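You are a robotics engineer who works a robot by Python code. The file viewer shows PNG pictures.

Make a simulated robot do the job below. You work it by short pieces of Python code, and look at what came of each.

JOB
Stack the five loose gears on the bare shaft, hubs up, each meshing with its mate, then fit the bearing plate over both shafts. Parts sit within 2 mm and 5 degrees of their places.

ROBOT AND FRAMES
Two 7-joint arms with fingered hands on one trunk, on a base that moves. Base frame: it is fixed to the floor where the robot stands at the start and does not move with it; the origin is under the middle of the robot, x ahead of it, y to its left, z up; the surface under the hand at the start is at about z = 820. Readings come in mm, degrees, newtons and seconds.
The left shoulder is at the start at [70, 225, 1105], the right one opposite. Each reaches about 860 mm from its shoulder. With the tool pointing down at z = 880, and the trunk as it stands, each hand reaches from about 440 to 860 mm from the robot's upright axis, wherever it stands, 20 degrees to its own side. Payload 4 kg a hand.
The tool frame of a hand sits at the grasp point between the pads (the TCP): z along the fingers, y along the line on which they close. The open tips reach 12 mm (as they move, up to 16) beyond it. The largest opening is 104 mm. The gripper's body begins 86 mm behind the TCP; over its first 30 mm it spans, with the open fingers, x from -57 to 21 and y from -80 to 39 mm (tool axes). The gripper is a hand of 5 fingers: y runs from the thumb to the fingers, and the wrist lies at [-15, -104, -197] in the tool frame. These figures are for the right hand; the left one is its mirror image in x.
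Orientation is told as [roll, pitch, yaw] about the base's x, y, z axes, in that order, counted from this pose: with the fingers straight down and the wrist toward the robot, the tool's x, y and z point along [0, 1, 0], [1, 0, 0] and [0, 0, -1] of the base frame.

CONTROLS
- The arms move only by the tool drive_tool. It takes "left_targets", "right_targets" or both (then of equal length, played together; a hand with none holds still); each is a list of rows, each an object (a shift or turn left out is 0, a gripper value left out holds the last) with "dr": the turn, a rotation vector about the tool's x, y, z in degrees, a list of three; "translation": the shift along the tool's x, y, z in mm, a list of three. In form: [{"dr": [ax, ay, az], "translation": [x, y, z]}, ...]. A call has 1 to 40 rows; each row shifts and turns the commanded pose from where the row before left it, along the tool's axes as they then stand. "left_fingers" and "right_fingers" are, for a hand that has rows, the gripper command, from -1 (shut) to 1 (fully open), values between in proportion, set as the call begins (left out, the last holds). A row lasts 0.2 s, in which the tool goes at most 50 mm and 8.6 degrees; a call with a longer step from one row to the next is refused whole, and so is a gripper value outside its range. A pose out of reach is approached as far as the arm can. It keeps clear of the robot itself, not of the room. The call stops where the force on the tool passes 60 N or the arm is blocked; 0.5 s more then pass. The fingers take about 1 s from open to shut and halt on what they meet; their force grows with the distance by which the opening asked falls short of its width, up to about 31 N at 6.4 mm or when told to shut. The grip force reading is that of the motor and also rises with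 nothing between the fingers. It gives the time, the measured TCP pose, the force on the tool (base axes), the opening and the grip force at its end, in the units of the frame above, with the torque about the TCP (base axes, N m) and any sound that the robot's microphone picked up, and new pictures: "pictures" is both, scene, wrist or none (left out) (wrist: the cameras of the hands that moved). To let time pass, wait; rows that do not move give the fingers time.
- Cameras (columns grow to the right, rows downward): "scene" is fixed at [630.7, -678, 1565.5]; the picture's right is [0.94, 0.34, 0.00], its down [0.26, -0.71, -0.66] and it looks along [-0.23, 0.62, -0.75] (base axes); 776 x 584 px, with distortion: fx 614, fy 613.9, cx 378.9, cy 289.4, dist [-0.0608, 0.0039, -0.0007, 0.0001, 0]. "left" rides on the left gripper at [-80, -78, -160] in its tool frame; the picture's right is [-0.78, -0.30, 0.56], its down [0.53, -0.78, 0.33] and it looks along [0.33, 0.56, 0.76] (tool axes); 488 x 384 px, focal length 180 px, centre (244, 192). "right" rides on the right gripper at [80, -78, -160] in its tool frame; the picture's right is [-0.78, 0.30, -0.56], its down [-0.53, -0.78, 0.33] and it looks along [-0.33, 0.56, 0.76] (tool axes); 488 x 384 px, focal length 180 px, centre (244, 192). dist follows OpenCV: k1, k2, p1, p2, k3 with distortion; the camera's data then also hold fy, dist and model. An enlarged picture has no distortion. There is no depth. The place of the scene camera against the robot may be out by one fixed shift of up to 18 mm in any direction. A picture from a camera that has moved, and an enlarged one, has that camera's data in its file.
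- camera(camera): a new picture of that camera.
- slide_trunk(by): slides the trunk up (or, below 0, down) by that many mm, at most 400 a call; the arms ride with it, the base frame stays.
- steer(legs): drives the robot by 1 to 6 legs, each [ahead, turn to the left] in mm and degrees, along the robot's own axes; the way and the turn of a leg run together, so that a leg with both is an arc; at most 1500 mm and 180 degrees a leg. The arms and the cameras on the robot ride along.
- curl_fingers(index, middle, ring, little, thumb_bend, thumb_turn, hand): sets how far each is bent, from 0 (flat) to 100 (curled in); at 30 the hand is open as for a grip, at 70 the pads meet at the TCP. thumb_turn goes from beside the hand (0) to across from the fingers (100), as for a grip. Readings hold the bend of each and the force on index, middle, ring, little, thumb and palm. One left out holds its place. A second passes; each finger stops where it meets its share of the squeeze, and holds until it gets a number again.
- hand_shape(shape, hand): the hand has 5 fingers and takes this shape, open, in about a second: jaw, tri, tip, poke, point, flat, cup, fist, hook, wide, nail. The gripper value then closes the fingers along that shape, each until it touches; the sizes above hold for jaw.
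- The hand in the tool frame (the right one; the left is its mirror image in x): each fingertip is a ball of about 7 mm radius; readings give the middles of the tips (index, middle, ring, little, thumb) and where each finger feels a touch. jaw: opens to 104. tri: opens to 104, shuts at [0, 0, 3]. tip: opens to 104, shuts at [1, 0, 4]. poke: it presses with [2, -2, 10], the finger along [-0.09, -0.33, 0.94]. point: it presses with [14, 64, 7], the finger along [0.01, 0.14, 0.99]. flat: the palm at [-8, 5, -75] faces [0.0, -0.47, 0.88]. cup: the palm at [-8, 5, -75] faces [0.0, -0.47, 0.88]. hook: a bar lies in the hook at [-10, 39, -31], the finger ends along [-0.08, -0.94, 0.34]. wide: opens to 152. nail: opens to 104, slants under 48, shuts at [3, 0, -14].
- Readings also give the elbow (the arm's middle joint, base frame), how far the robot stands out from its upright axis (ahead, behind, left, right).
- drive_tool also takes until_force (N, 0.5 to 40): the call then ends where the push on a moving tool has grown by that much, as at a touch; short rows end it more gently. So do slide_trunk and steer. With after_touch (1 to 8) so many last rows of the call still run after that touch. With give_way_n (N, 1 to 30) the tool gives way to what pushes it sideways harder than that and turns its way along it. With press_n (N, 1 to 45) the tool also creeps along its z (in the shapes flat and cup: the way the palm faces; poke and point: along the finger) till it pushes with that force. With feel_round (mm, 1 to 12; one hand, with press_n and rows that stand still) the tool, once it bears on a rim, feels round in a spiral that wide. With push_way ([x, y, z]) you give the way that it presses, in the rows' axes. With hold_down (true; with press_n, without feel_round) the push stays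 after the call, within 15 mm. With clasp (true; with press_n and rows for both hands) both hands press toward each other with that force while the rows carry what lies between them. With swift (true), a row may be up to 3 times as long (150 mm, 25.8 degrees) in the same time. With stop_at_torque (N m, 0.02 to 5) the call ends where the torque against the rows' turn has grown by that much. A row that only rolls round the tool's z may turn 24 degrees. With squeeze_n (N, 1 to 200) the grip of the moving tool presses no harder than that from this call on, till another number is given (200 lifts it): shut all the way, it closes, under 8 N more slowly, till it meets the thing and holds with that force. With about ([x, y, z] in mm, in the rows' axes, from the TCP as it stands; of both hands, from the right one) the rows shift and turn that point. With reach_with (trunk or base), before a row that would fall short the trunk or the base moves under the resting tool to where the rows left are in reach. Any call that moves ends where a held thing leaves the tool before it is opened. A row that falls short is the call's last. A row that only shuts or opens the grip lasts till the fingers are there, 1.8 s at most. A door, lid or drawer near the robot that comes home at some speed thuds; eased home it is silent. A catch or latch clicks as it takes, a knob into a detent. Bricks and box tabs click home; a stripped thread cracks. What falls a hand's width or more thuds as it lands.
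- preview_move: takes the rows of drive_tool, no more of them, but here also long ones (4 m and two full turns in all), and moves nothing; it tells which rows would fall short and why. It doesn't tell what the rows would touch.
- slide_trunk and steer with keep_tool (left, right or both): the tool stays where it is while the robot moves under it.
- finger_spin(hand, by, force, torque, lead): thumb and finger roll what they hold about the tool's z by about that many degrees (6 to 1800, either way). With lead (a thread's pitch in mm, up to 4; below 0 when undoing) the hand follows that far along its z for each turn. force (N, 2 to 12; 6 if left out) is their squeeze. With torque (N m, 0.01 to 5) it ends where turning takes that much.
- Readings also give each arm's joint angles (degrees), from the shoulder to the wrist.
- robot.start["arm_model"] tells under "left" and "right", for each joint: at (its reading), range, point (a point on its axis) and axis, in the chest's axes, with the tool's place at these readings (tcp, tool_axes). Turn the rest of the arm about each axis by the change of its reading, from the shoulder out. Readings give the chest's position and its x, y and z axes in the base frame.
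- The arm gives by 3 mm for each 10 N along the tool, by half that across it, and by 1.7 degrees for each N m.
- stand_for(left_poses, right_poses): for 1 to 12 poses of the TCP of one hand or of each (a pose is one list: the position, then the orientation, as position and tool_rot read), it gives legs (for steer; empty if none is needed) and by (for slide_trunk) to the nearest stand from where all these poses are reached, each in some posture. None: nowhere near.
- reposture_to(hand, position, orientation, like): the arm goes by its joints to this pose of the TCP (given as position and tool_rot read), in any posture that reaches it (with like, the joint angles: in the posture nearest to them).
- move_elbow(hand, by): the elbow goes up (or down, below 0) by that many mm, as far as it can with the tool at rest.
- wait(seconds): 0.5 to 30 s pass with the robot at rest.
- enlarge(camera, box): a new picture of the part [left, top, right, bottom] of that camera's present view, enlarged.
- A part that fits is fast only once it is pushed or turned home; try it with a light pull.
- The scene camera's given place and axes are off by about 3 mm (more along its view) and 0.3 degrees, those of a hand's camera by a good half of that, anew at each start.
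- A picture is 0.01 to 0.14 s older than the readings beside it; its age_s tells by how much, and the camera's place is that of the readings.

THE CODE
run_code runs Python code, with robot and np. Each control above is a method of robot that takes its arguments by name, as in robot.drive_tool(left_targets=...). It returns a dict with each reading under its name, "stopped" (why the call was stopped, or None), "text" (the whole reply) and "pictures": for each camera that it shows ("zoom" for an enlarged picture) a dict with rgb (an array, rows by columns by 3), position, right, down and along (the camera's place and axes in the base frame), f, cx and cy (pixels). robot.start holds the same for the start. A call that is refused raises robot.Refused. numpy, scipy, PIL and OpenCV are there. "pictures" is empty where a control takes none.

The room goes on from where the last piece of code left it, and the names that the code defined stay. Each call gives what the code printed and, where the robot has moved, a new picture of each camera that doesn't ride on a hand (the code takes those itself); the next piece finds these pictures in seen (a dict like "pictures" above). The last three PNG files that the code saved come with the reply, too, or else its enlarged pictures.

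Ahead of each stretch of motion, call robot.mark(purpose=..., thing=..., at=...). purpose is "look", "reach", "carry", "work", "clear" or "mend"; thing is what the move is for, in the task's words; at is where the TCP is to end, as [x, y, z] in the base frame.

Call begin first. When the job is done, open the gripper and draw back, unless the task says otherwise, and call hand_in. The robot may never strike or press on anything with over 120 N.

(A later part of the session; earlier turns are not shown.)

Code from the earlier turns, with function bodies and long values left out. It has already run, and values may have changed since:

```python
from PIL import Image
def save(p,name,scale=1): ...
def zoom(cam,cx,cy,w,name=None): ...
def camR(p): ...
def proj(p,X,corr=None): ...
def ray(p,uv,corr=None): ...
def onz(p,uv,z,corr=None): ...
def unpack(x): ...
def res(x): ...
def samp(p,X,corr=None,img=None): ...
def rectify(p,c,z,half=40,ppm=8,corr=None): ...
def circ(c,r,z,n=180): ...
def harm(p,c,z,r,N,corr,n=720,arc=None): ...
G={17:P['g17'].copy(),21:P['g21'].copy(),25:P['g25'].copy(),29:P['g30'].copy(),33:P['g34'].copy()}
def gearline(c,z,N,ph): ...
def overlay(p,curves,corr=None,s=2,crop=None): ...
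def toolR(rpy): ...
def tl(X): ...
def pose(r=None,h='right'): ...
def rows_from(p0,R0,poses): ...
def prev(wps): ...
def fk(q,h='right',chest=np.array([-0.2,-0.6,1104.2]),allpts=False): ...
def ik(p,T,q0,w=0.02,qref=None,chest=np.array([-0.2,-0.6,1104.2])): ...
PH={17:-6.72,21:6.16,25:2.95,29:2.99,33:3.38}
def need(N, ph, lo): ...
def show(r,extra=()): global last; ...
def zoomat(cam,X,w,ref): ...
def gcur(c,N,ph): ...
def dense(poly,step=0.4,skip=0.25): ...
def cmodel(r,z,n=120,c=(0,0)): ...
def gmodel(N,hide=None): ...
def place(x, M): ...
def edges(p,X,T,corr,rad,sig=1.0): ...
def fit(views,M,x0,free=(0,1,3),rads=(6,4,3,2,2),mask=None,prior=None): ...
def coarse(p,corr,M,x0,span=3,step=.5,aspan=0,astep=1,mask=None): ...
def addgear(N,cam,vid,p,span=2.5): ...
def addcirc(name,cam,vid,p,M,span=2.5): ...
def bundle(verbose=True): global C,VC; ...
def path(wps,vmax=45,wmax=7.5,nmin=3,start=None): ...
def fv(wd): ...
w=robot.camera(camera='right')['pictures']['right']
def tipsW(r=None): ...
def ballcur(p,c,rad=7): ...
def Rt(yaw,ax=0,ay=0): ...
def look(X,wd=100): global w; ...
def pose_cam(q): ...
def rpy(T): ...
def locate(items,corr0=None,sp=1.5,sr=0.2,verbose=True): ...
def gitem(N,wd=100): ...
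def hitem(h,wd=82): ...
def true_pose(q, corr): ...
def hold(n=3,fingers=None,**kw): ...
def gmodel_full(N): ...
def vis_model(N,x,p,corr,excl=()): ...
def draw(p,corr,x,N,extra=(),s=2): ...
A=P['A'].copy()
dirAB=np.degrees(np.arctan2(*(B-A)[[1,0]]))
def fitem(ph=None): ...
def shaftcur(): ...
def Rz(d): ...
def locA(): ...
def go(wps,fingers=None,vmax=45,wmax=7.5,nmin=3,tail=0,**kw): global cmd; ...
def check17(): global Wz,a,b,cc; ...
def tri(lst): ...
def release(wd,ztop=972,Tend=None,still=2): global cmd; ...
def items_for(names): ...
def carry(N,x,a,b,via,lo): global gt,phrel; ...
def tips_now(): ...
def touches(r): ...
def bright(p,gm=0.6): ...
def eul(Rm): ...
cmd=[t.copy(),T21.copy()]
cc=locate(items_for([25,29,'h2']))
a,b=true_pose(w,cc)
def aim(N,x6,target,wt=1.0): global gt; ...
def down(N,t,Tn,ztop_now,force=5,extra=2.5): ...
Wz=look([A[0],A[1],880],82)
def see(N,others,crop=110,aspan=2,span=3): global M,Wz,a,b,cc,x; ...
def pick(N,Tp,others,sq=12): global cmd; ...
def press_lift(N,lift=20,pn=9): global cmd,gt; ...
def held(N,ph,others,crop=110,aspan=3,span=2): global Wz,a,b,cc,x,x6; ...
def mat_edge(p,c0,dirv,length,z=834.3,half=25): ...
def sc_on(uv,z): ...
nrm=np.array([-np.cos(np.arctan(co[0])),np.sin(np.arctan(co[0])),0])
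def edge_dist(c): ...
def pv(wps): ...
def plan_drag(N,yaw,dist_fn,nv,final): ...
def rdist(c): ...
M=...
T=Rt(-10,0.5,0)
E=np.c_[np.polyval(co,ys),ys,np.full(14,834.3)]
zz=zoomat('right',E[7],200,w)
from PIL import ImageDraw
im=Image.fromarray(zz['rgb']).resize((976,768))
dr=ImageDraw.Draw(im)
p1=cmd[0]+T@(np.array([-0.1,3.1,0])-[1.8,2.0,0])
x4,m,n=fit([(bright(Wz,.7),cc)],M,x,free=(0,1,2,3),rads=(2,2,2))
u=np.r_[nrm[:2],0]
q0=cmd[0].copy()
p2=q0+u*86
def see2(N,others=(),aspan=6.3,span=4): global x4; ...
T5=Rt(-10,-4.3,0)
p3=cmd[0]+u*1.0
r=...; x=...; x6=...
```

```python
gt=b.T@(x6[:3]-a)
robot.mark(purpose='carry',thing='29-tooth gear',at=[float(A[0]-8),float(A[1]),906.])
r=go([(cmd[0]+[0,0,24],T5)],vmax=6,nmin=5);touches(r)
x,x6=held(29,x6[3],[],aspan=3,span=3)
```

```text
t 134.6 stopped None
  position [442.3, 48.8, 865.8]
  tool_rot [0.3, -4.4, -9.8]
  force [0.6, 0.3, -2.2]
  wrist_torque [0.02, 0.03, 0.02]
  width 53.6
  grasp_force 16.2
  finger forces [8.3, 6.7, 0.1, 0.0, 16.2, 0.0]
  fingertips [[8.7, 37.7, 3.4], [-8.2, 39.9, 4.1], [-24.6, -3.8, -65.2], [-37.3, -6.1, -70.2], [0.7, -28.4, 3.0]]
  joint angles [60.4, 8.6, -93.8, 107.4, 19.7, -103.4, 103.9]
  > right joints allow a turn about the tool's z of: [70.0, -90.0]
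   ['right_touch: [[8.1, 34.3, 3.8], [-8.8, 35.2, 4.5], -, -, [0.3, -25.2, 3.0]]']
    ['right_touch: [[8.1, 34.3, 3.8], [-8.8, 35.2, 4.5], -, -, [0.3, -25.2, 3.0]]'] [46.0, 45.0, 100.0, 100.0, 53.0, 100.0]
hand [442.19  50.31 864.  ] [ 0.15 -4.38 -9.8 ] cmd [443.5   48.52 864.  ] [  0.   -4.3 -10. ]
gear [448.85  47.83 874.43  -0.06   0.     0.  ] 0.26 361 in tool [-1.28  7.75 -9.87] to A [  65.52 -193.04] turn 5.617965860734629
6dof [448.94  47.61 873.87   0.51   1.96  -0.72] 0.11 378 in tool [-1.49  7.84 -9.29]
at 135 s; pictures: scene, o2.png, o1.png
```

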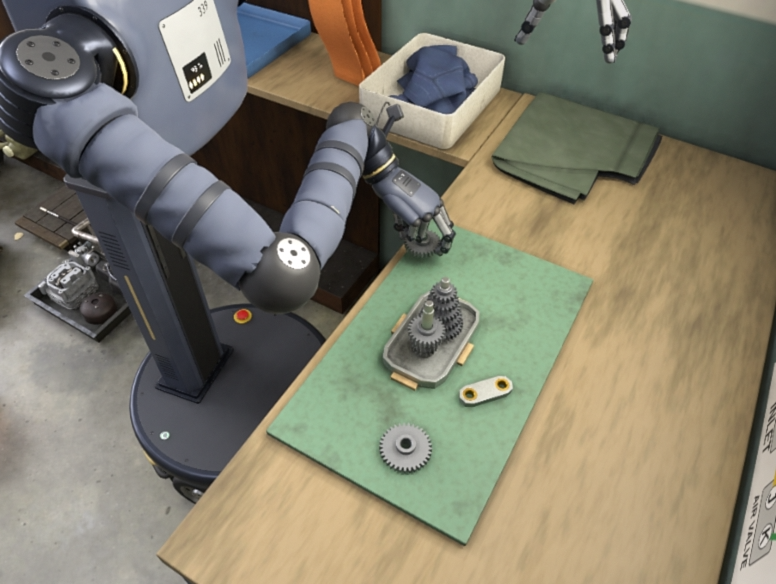

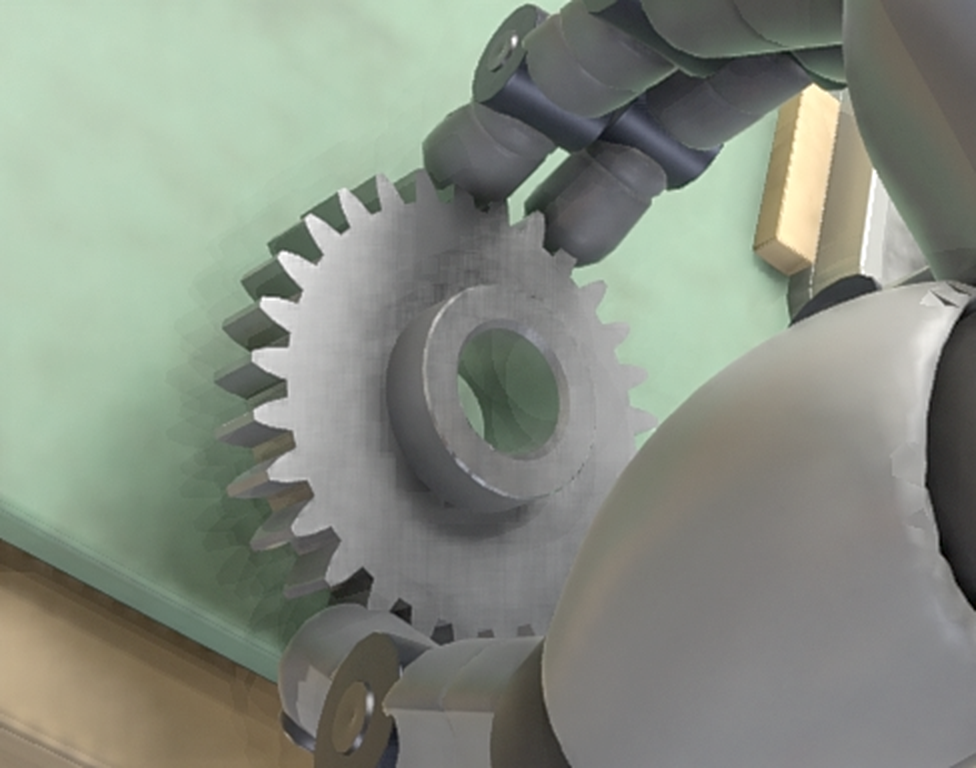

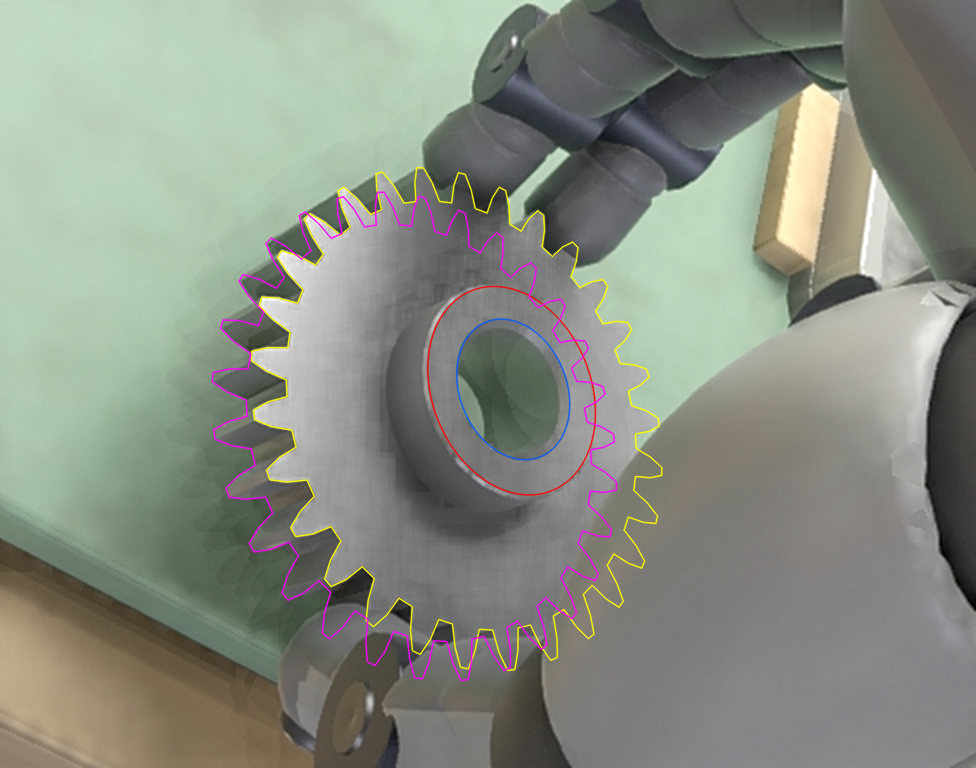

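```python
t,Tn=aim(29,x6,[A[0],A[1],972.3],wt=1.0)
mid1=np.array([448,20,935.]);mid2=np.array([t[0]-25,t[1]+65,t[2]+14])
r=go([(mid1,T5),(mid2,Tn),(t,Tn)],vmax=28);touches(r)
x,x6=held(29,dirAB,['B','h2'],aspan=3,span=3)
save(w,'w.png',2)
```

```text
turn 5.053687886229484 hand [ 508.62 -145.24  962.43] [-2.06 -3.93 -4.81]
t 137.9 stopped None
  position [506.8, -144.3, 964.5]
  tool_rot [-1.8, -4.2, -4.7]
  force [0.0, 0.1, -1.6]
  wrist_torque [-0.03, -0.01, 0.01]
  width 52.7
  grasp_force 15.6
  finger forces [8.0, 7.0, 0.1, 0.0, 16.9, 0.0]
  fingertips [[10.1, 38.2, 3.6], [-8.2, 39.9, 4.1], [-24.6, -3.8, -65.2], [-37.3, -6.1, -70.2], [-0.4, -28.3, 2.9]]
  joint angles [68.6, 44.6, -79.6, 124.4, 33.7, -89.8, 80.4]
  > right joints allow a turn about the tool's z of: [90.0, -240.0]
   ['right_touch: [[10.8, 34.4, 3.4], [-8.4, 35.2, 2.9], -, -, [0.0, -24.7, 2.8]]']
    ['right_touch: [[10.8, 34.4, 3.4], [-8.4, 35.2, 2.9], -, -, [0.0, -24.7, 2.8]]'] [46.0, 45.0, 100.0, 100.0, 53.0, 100.0]
  off [-1.1   1.02  0.   -0.16] 0.24 190
  off [-1.31  0.91  0.    0.  ] 0.26 120
  corr [ 0.79 -1.03  0.26] [-0.06  0.01  0.02] res [ 0.21  0.04 -0.21 -0.08]
hand [ 506.26 -144.56  964.15] [-1.61 -4.24 -4.74] cmd [ 508.62 -145.24  962.43] [-2.06 -3.93 -4.81]
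gear [ 513.3  -146.15  974.04   80.65    0.      0.  ] 0.24 378 in tool [-1.27  7.86 -9.3 ] to A [1.07 0.95] turn -0.6075232045293859
6dof [ 513.13 -146.09  974.15   80.87    0.62   -0.64] 0.2 382 in tool [-1.22  7.7  -9.42]
at 138 s; pictures: scene, o2.png, o1.png, w.png
```

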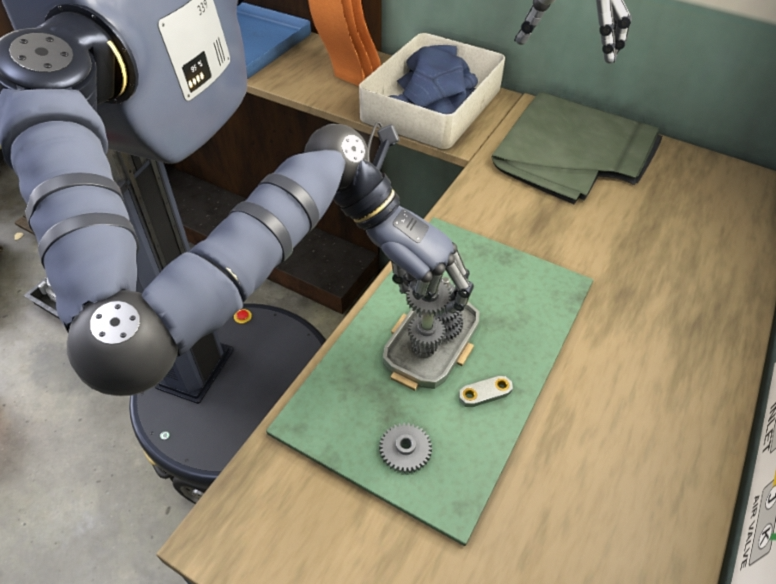

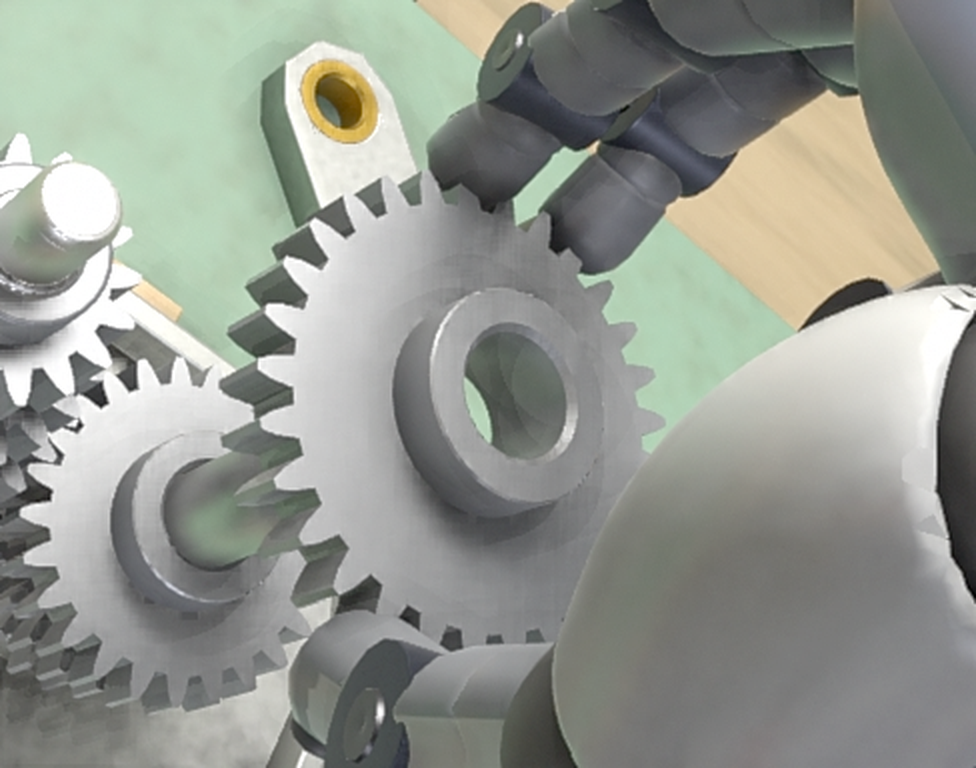

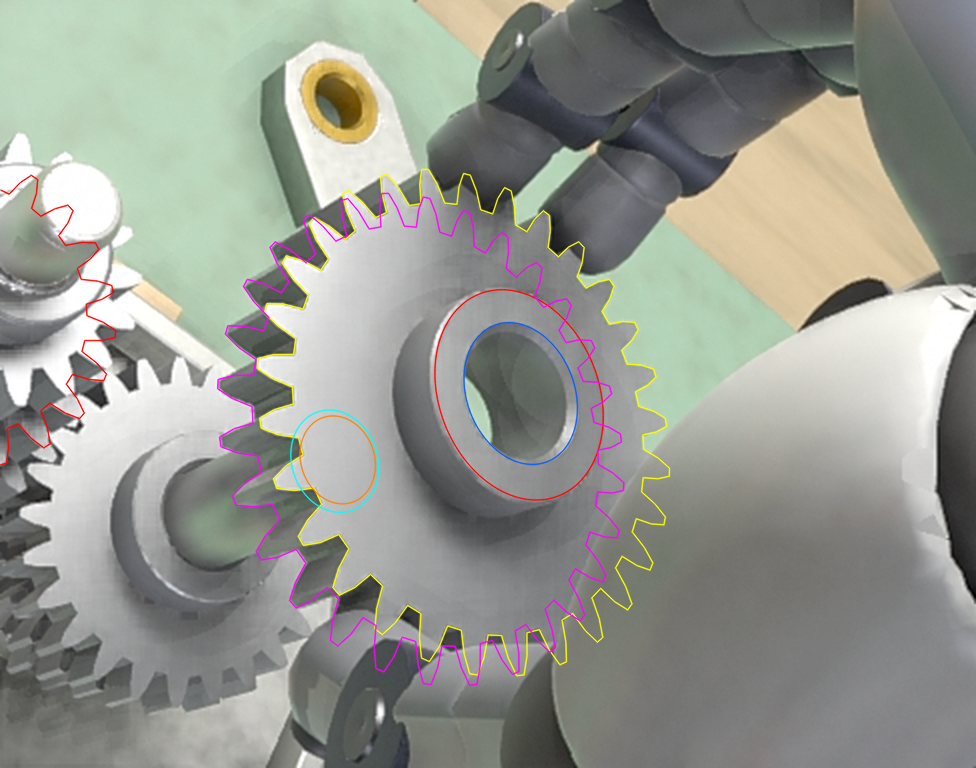

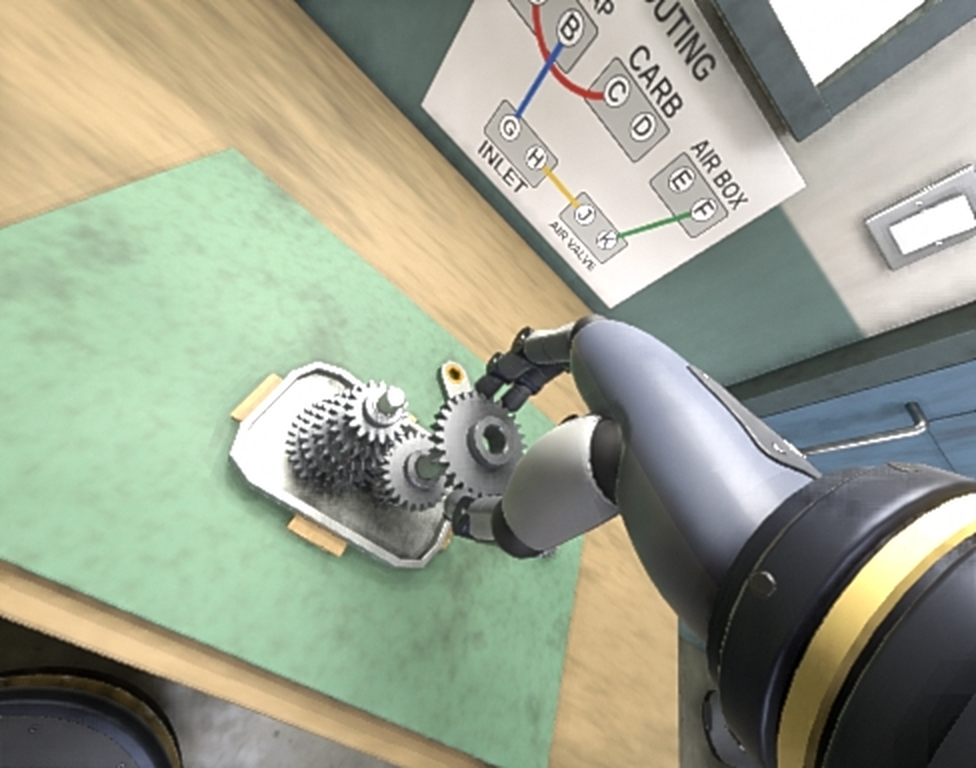

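```python
t,Tn=aim(29,x6,[A[0],A[1],x6[2]],wt=0.7)
robot.mark(purpose='carry',thing='29-tooth gear',at=[float(t[0]),float(t[1]),float(t[2]-(x6[2]-916.1))])
r=down(29,t,Tn,x6[2]);touches(r)
x,x6=held(29,dirAB,['B','h2'],aspan=3,span=3)
```

```text
turn -0.8280156419052389 hand [ 509.79 -144.33  962.48] [-2.52 -3.52 -5.61]
t 141.9 stopped stopped in row 15 (right hand): the force on the tool changed by as much as was asked; the commanded pose now lies on the row's line, as far along as the tool got
  position [508.5, -144.9, 905.7]
  tool_rot [-2.3, -4.0, -5.6]
  force [0.0, -0.9, -0.9]
  wrist_torque [-0.02, 0.02, 0.0]
  width 52.7
  grasp_force 16.0
  finger forces [8.0, 6.4, 0.1, 0.0, 17.3, 0.1]
  fingertips [[9.5, 37.7, 3.4], [-8.2, 39.9, 4.1], [-24.6, -3.8, -65.2], [-37.3, -6.1, -70.2], [1.2, -30.0, 2.9]]
  joint angles [63.4, 43.1, -84.0, 120.1, 26.3, -85.7, 83.1]
  > right joints allow a turn about the tool's z of: [90.0, -240.0]
  > stopped in row 15 (right hand): the force on the tool changed by as much as was asked; the commanded pose now lies on the row's line, as far along as the tool got
   ['right_touch: [[9.4, 33.9, 3.3], [-7.4, 34.6, 4.2], -, -, [1.2, -25.9, 3.2]]']
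  !! stopped, cmd [ 509.79 -144.33  905.7 ]
    ['right_touch: [[9.4, 33.9, 3.3], [-7.4, 34.6, 4.2], -, -, [1.2, -25.9, 3.2]]'] [46.0, 45.0, 100.0, 100.0, 53.0, 100.0]
  off [-0.68  0.48  0.   -0.11] 0.25 181
  off [-0.82  0.49  0.    0.  ] 0.24 104
  corr [ 0.4  -0.41  0.3 ] [-0.02  0.    0.01] res [ 0.07  0.   -0.07 -0.02]
hand [ 507.81 -143.95  905.4 ] [-2.32 -3.89 -5.66] cmd [ 509.79 -144.33  905.7 ] [-2.52 -3.52 -5.61]
gear [ 514.47 -145.22  915.37   79.3     0.      0.  ] 0.23 333 in tool [-0.99  7.41 -9.45] to A [-0.1   0.02] turn 0.7395378205982581
6dof [ 514.49 -145.27  915.29   79.46    0.08   -0.5 ] 0.24 332 in tool [-1.04  7.43 -9.38]
at 142 s; pictures: scene, o2.png, o1.png
```

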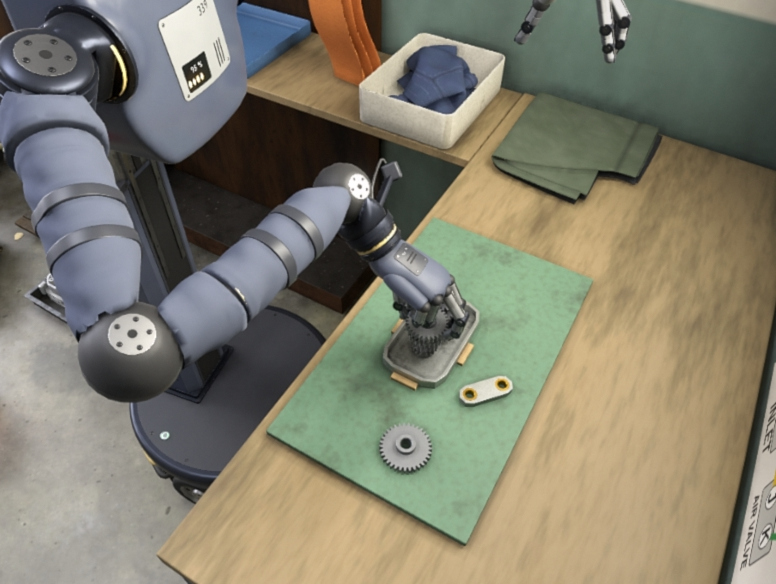

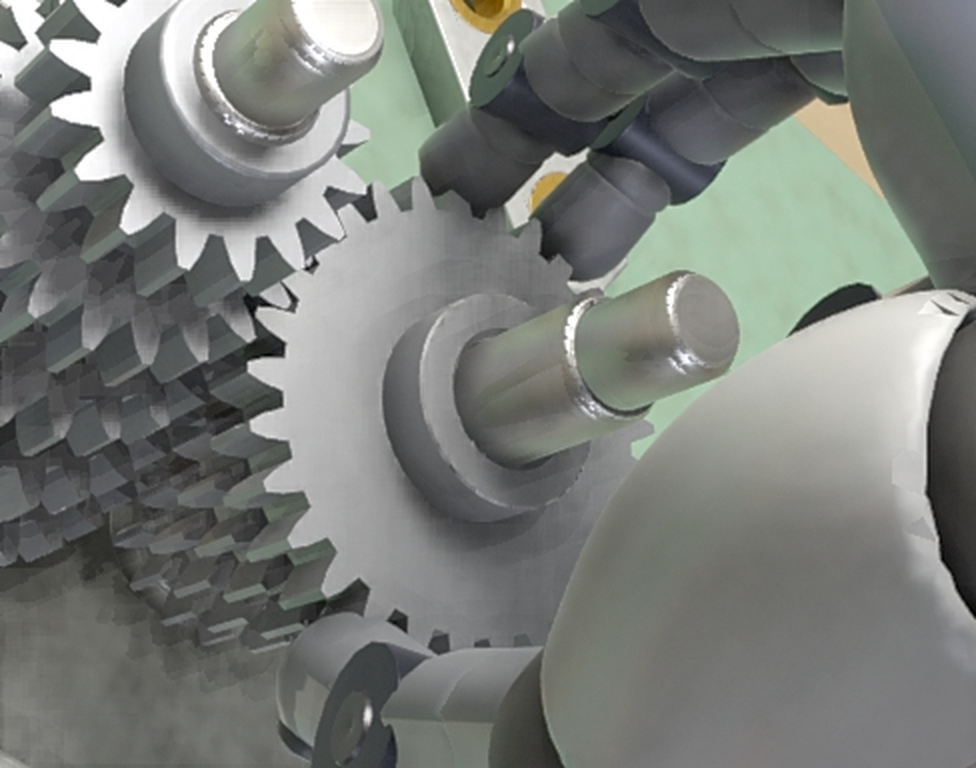

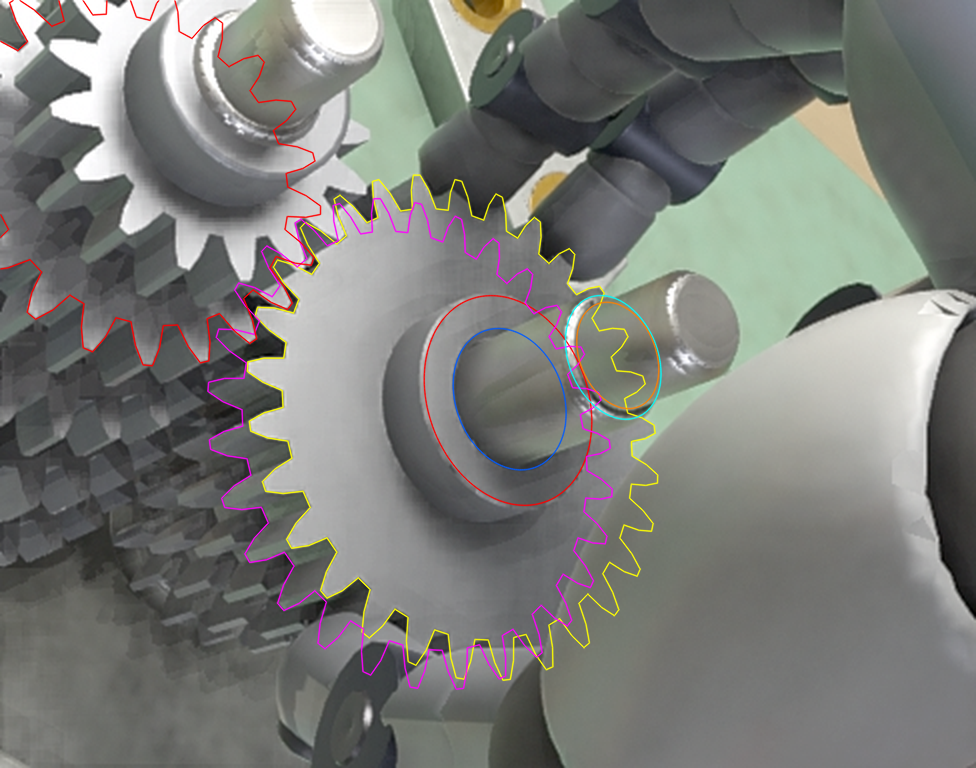

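```python
robot.mark(purpose='clear',thing='29-tooth gear',at=[float(cmd[0][0]),float(cmd[0][1]),968.])
T=Rt(-10,0.5,0);off=T@np.array([1.5,1.8,0])
p0=np.r_[(G[33]-off)[:2]-[-1,1.2],867]
c=plan_drag(33,-10,edge_dist,nrm,32);print(c)
pe=c+u*9.5
print(pv([(np.r_[cmd[0][:2],968],cmd[1]),([520,-200,965],T),([533,-280,915],T),(p0,T),(np.r_[p0[:2],845],T),(np.r_[pe[:2],845],T),(np.r_[pe[:2],841],Rt(-10,-4,0)),(np.r_[pe[:2],866],Rt(-10,-4,0)),([420,-250,935],Rt(-10,-4,0)),([505,-145,964],Rt(-10,-4,0))]))
r=release(79,ztop=966)
zz=look(np.array([A[0],A[1]+20,910]),130);save(bright(zz,.7),'o2.png',2)
robot.mark(purpose='reach',thing='33-tooth gear',at=[float(p0[0]),float(p0[1]),845.])
r=go([([519,-205,962],T),([534,-285,915],T),(p0,T)],fingers=fv(79),vmax=36)
x=see(33,['B','h1','h2'],aspan=3)
```

```text
[ 396.18 -278.34  851.29]
every row is in reach
t 144.2 stopped None
  position [507.6, -144.5, 965.8]
  tool_rot [-2.3, -4.0, -5.6]
  force [0.4, -0.5, 0.9]
  wrist_torque [0.0, -0.03, 0.0]
  width 79.9
  grasp_force 0.1
  finger forces [0.0, 0.1, 0.0, 0.0, 0.0, 0.0]
  fingertips [[8.6, 47.9, 4.4], [-9.3, 48.4, 4.2], [-25.1, -6.4, -56.9], [-36.0, -6.9, -62.5], [-0.1, -48.1, 2.9]]
  joint angles [68.3, 43.6, -78.5, 124.0, 34.0, -91.9, 80.3]
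  > right joints allow a turn about the tool's z of: [90.0, -240.0]
t 146.4 stopped None
  position [536.1, -305.8, 866.1]
  tool_rot [0.1, 0.2, -9.8]
  force [1.4, 0.0, 0.5]
  wrist_torque [-0.03, -0.01, -0.03]
  width 79.9
  grasp_force 0.2
  finger forces [0.0, 0.1, 0.1, 0.0, 0.0, 0.0]
  fingertips [[8.6, 47.9, 4.4], [-9.3, 48.4, 4.2], [-25.1, -6.4, -56.9], [-36.0, -6.9, -62.5], [-0.1, -48.1, 2.9]]
  joint angles [57.4, 63.2, -79.1, 109.6, 34.8, -60.6, 70.1]
  > right joints allow a turn about the tool's z of: [120.0, -200.0]
   []
  off [-0.84 -0.01  0.    0.  ] 0.49 120
  off [-1.74 -0.33  0.    0.  ] 0.42 120
  corr [-0.88 -0.19  1.73] [-0.06 -0.01 -0.2 ] res [-0.38  0.73  0.45 -0.74]
hand [ 534.82 -303.98  865.48] [ 0.24  0.16 -9.87] cmd [ 537.47 -305.8   867.  ]
gear [ 537.68 -304.19  851.29    3.43    0.      0.  ] 0.17 533 in tool [ 0.22  2.89 14.19]
at 146 s; pictures: scene, o2.png, o1.png, w.png
```

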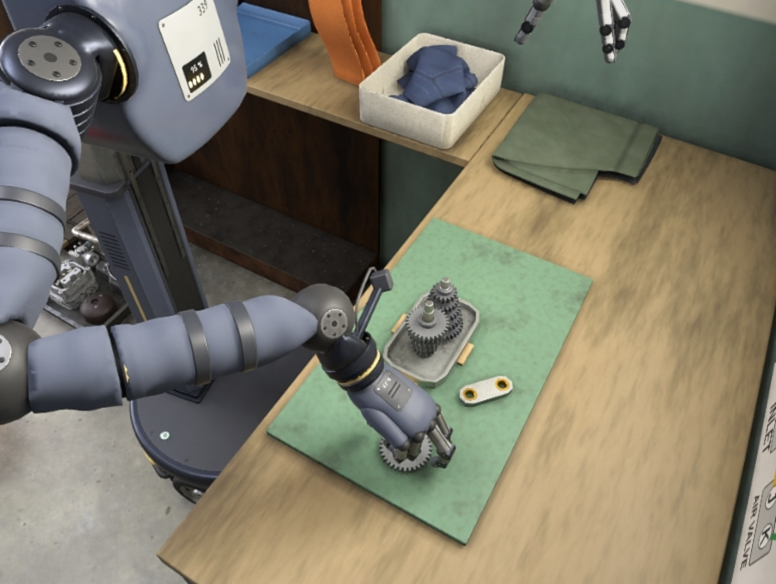

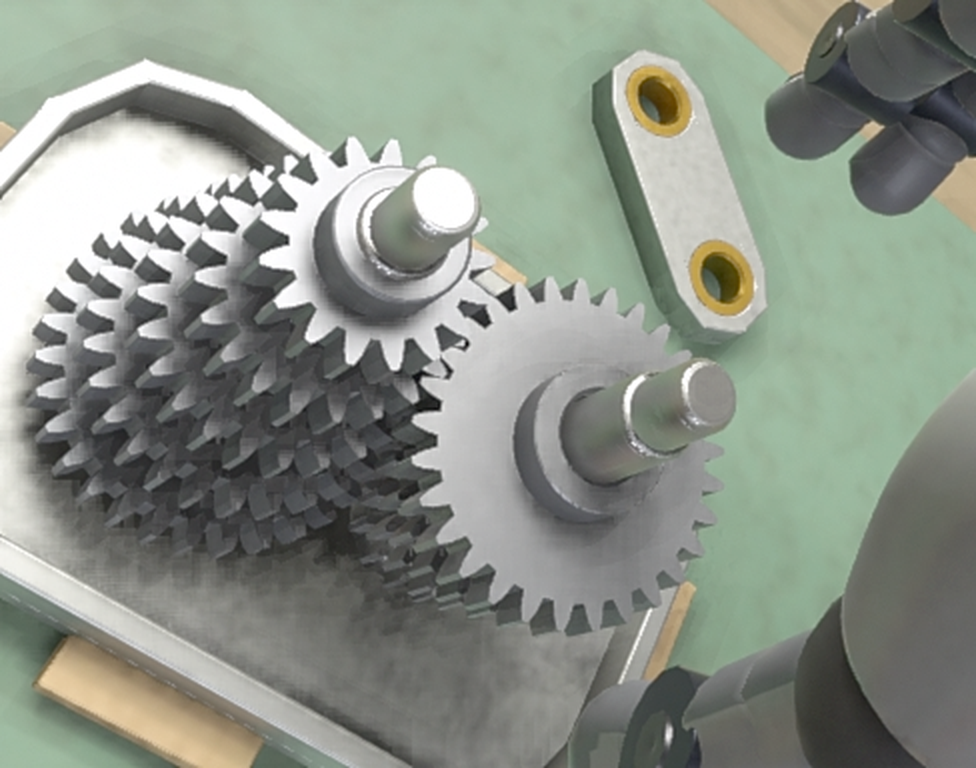

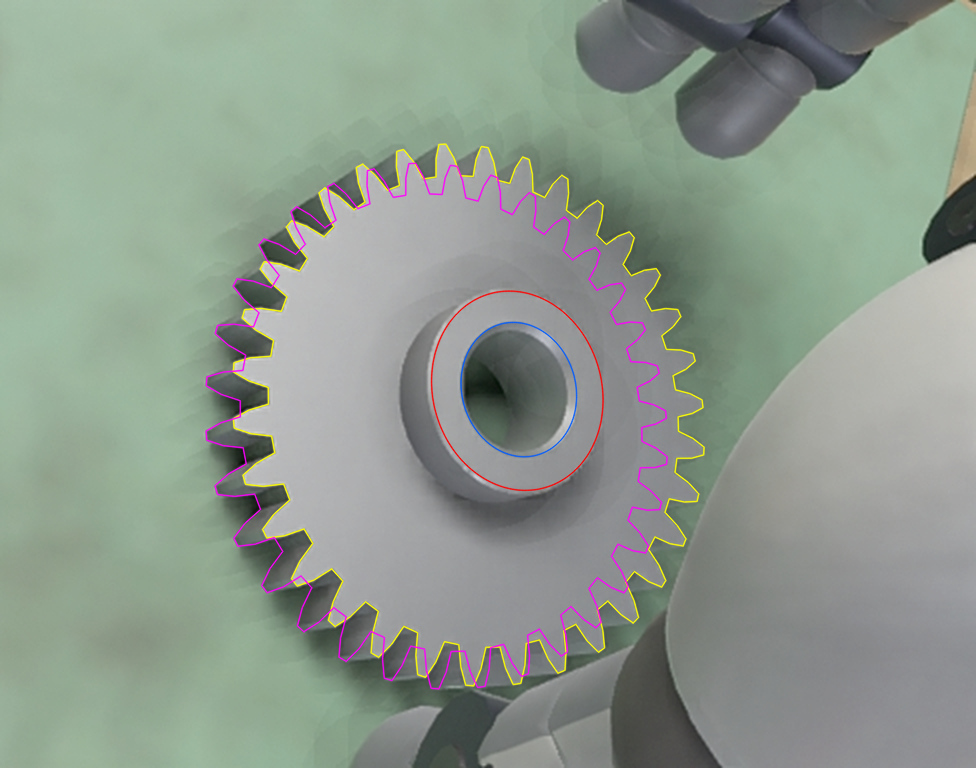

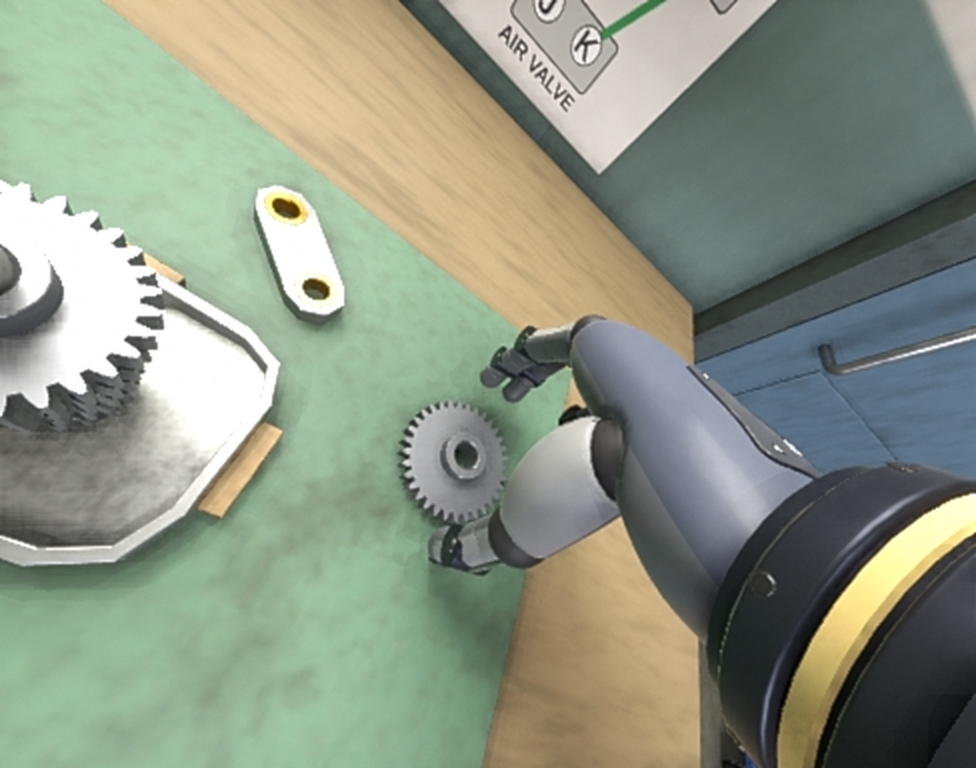

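```python
p1=cmd[0]+T@(np.array([0.22,2.89,0])-[0.6,2.4,0]);p1[2]=846.0
r=go([(p1+[0,0,7],T),(p1,T)],vmax=8,until_force=3)
if not r['stopped']:
    x=see2(33,['h1','h2'],aspan=2,span=2)
```

```text
t 147.7 stopped None
  position [536.8, -306.2, 844.6]
  tool_rot [0.1, 0.1, -9.8]
  force [-0.5, 0.2, 0.5]
  wrist_torque [-0.02, 0.01, 0.02]
  width 79.9
  grasp_force 0.1
  finger forces [0.1, 0.5, 0.0, 0.0, 0.1, 0.0]
  fingertips [[8.6, 47.9, 4.4], [-8.8, 47.8, 3.8], [-25.1, -6.4, -56.9], [-36.0, -6.9, -62.5], [-0.1, -48.1, 2.9]]
  joint angles [55.3, 62.2, -79.6, 107.5, 32.5, -58.5, 71.0]
  > right joints allow a turn about the tool's z of: [130.0, -40.0]
   ['right_touch: [-, [-12.5, 48.2, 12.4], -, -, -]']
  off [0.48 0.05 0.   0.  ] 0.26 120
  off [-0.24 -0.2   0.    0.  ] 0.47 120
  corr [-1.66 -0.23  1.16] [-0.03  0.01 -0.15] res [-0.33  0.67  0.37 -0.64]
hand [ 535.46 -305.23  845.05] [ 0.24  0.13 -9.77] cmd [ 537.89 -306.26  846.  ]
gear [ 537.85 -304.14  851.29    3.52    0.      0.  ] 0.19 448 in tool [ 1.51  2.15 -6.23]
free [ 537.89 -304.2   851.16    3.52    0.      0.  ] 0.19 448 in tool [ 1.45  2.21 -6.11] hand z 844.5423360647253 edge 176.04983095327427 71.66617817161078
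at 148 s; pictures: scene, w.png, o1.png
```

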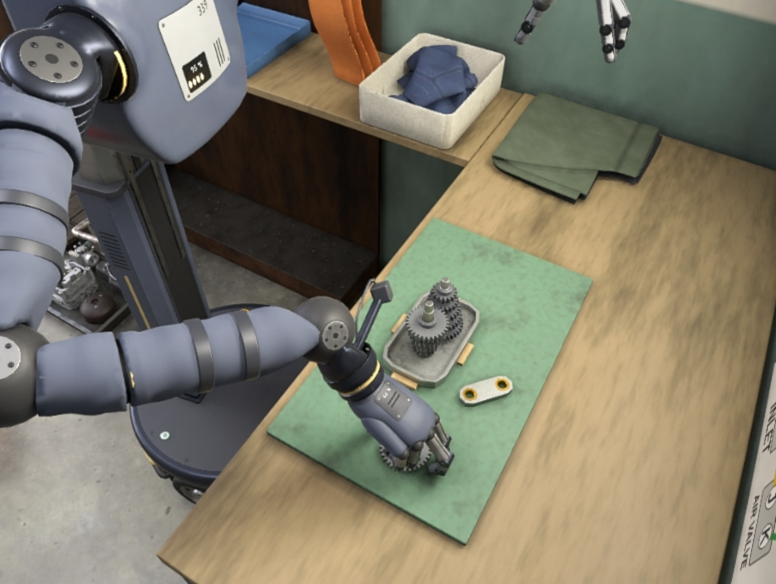

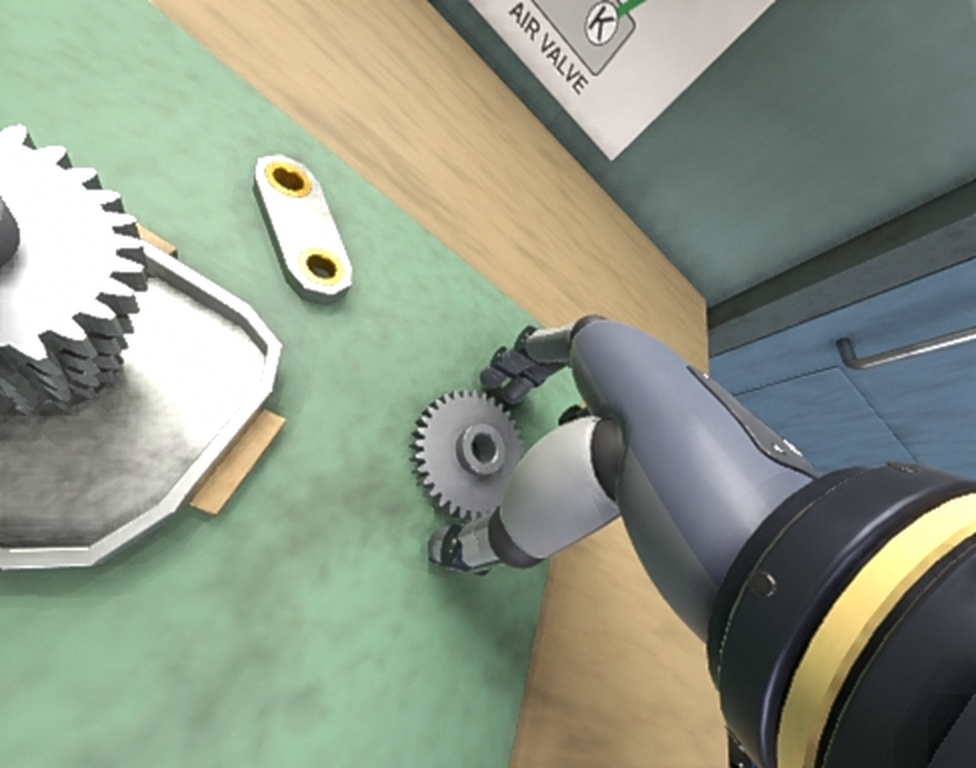

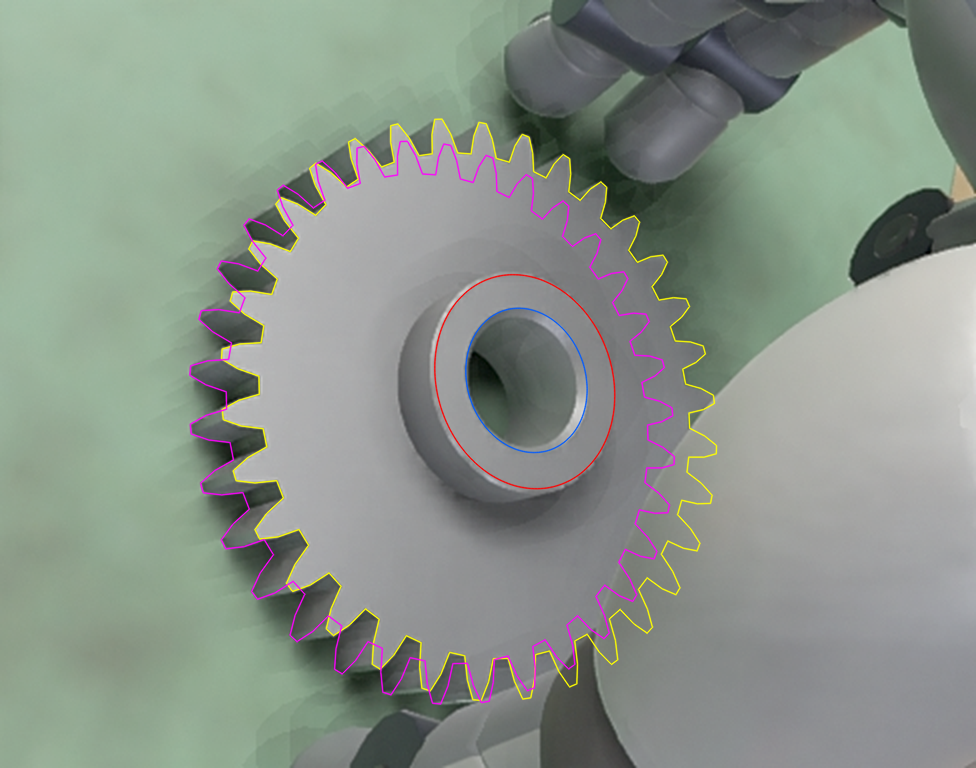

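```python
q0=cmd[0]+T@np.array([0.6,0,0]);q0[2]=846.1
p2=q0+u*151.5;p2[2]=845.8
robot.mark(purpose='work',thing='33-tooth gear',at=[float(v) for v in p2])
r=go([(q0+u*5,T),(p2,T)],vmax=12)
G[33]=np.r_[(G[33]+u*(151.5-8.2))[:2],851.29]
x=see2(33,['h1','h2'],aspan=5.5)
```

```text
t 151.3 stopped None
  position [388.0, -278.3, 843.7]
  tool_rot [0.1, 0.1, -9.8]
  force [1.6, -0.2, -1.0]
  wrist_torque [-0.01, -0.03, 0.0]
  width 79.5
  grasp_force 0.0
  finger forces [0.4, 1.6, 0.0, 0.1, 0.0, 0.0]
  fingertips [[7.5, 46.6, 3.5], [-8.2, 46.0, 4.6], [-25.1, -6.4, -56.9], [-36.0, -6.9, -62.5], [-0.1, -48.1, 2.9]]
  joint angles [43.2, 73.6, -83.1, 134.5, 14.1, -67.9, 89.1]
  > right joints allow a turn about the tool's z of: [90.0, -40.0]
   ['right_touch: [[9.1, 41.2, 4.1], [-8.4, 41.9, 5.7], -, -, -]']
  off [-1.91 -0.27  0.    0.  ] 0.3 120
  off [-1.94 -0.92  0.    0.  ] 0.24 79
  corr [-0.58 -0.12  1.11] [-0.12  0.01  0.11] res [ 0.92  0.25 -0.89 -0.24]
hand [ 387.86 -277.64  845.54] [ 0.04  0.09 -9.71] cmd [ 388.81 -279.3   845.8 ]
gear [ 396.82 -280.19  851.29    7.22    0.      0.  ] 0.2 430 in tool [-1.    9.25 -5.77]
free [ 396.58 -279.89  851.86    7.23    0.      0.  ] 0.18 430 in tool [-0.74  8.97 -6.34] hand z 844.3254405040692 edge 32.66433708736719 70.65186091716278
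at 151 s; pictures: scene, w.png, o1.png
```

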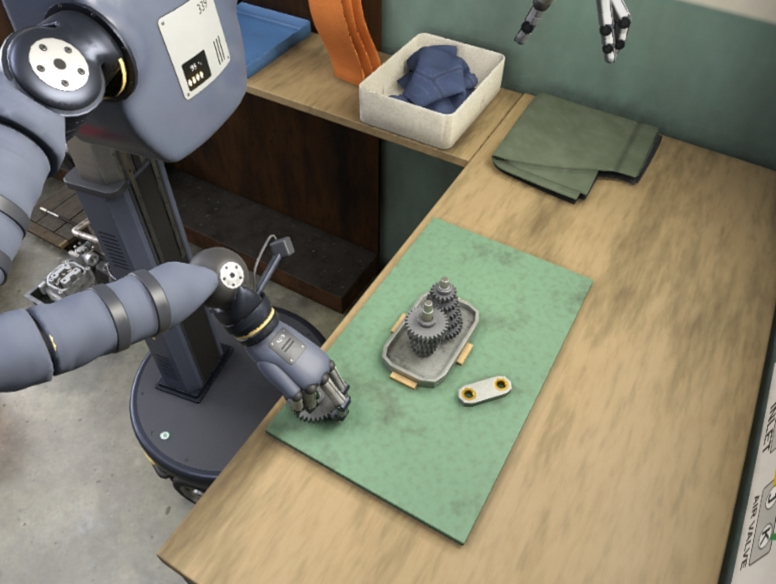

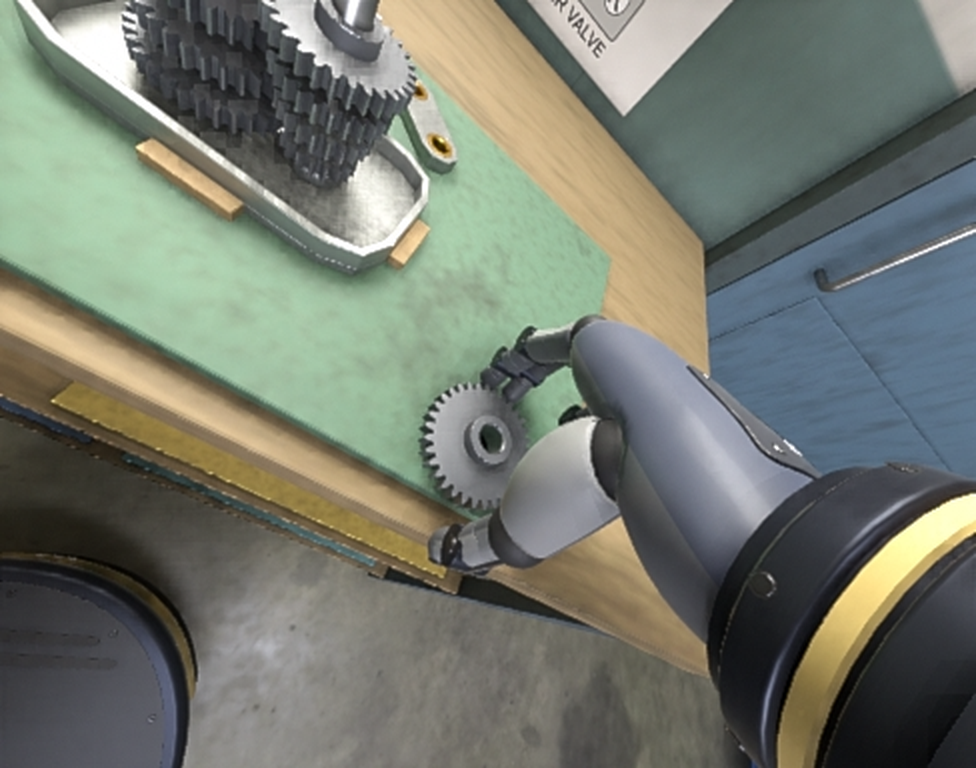

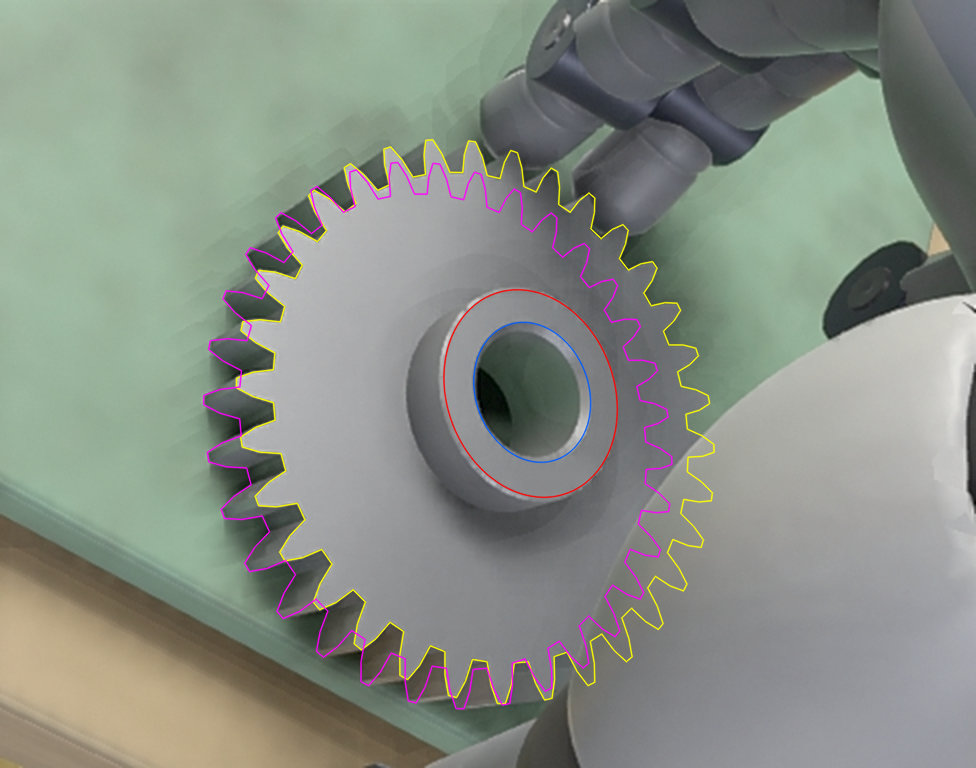

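```python
import cv2
old=np.array(Image.open('s.png').convert('RGB'))
sp=robot.camera(camera='scene')['pictures']['scene']
new=np.array(Image.fromarray(sp['rgb']).resize((old.shape[1],old.shape[0]),Image.BICUBIC))
def shift(u,v,h=28):
    g0=cv2.cvtColor(old,cv2.COLOR_RGB2GRAY).astype(np.float32);g1=cv2.cvtColor(new,cv2.COLOR_RGB2GRAY).astype(np.float32)
    Wm=np.eye(2,3,dtype=np.float32)
    _,Wm=cv2.findTransformECC(g0[v-h:v+h,u-h:u+h],g1[v-h:v+h,u-h:u+h],Wm,cv2.MOTION_TRANSLATION,(3,100,1e-5),None,3)
    return np.round(Wm[:,2]/1.5,2)
for nme,(u_,v_) in dict(far_right=(698,812),far_left=(885,422),near_left=(652,332),near_right=(405,650),plate=(730,585),trayfar=(700,530),trayleft=(700,465),bench=(243,832),cloth=(862,298),box=(676,218)).items():
    try: print(nme,shift(u_,v_))
    except Exception as ex: print(nme,'fail')
d=np.abs(old.astype(int)-new).sum(2).clip(0,255).astype(np.uint8);Image.fromarray(d).save('o1.png')
```

```text
far_right [-2.13 -0.33]
far_left [-0.11  0.5 ]
near_left [ 0.1  -0.14]
near_right [-0.59 -0.93]
plate [-1.13 -0.1 ]
trayfar [-0.67 -0.23]
trayleft [-0.52 -0.21]
bench [-0.14  0.01]
cloth [-0.03 -0.01]
box [ 0.08 -0.01]
at 151 s; pictures: o1.png
```

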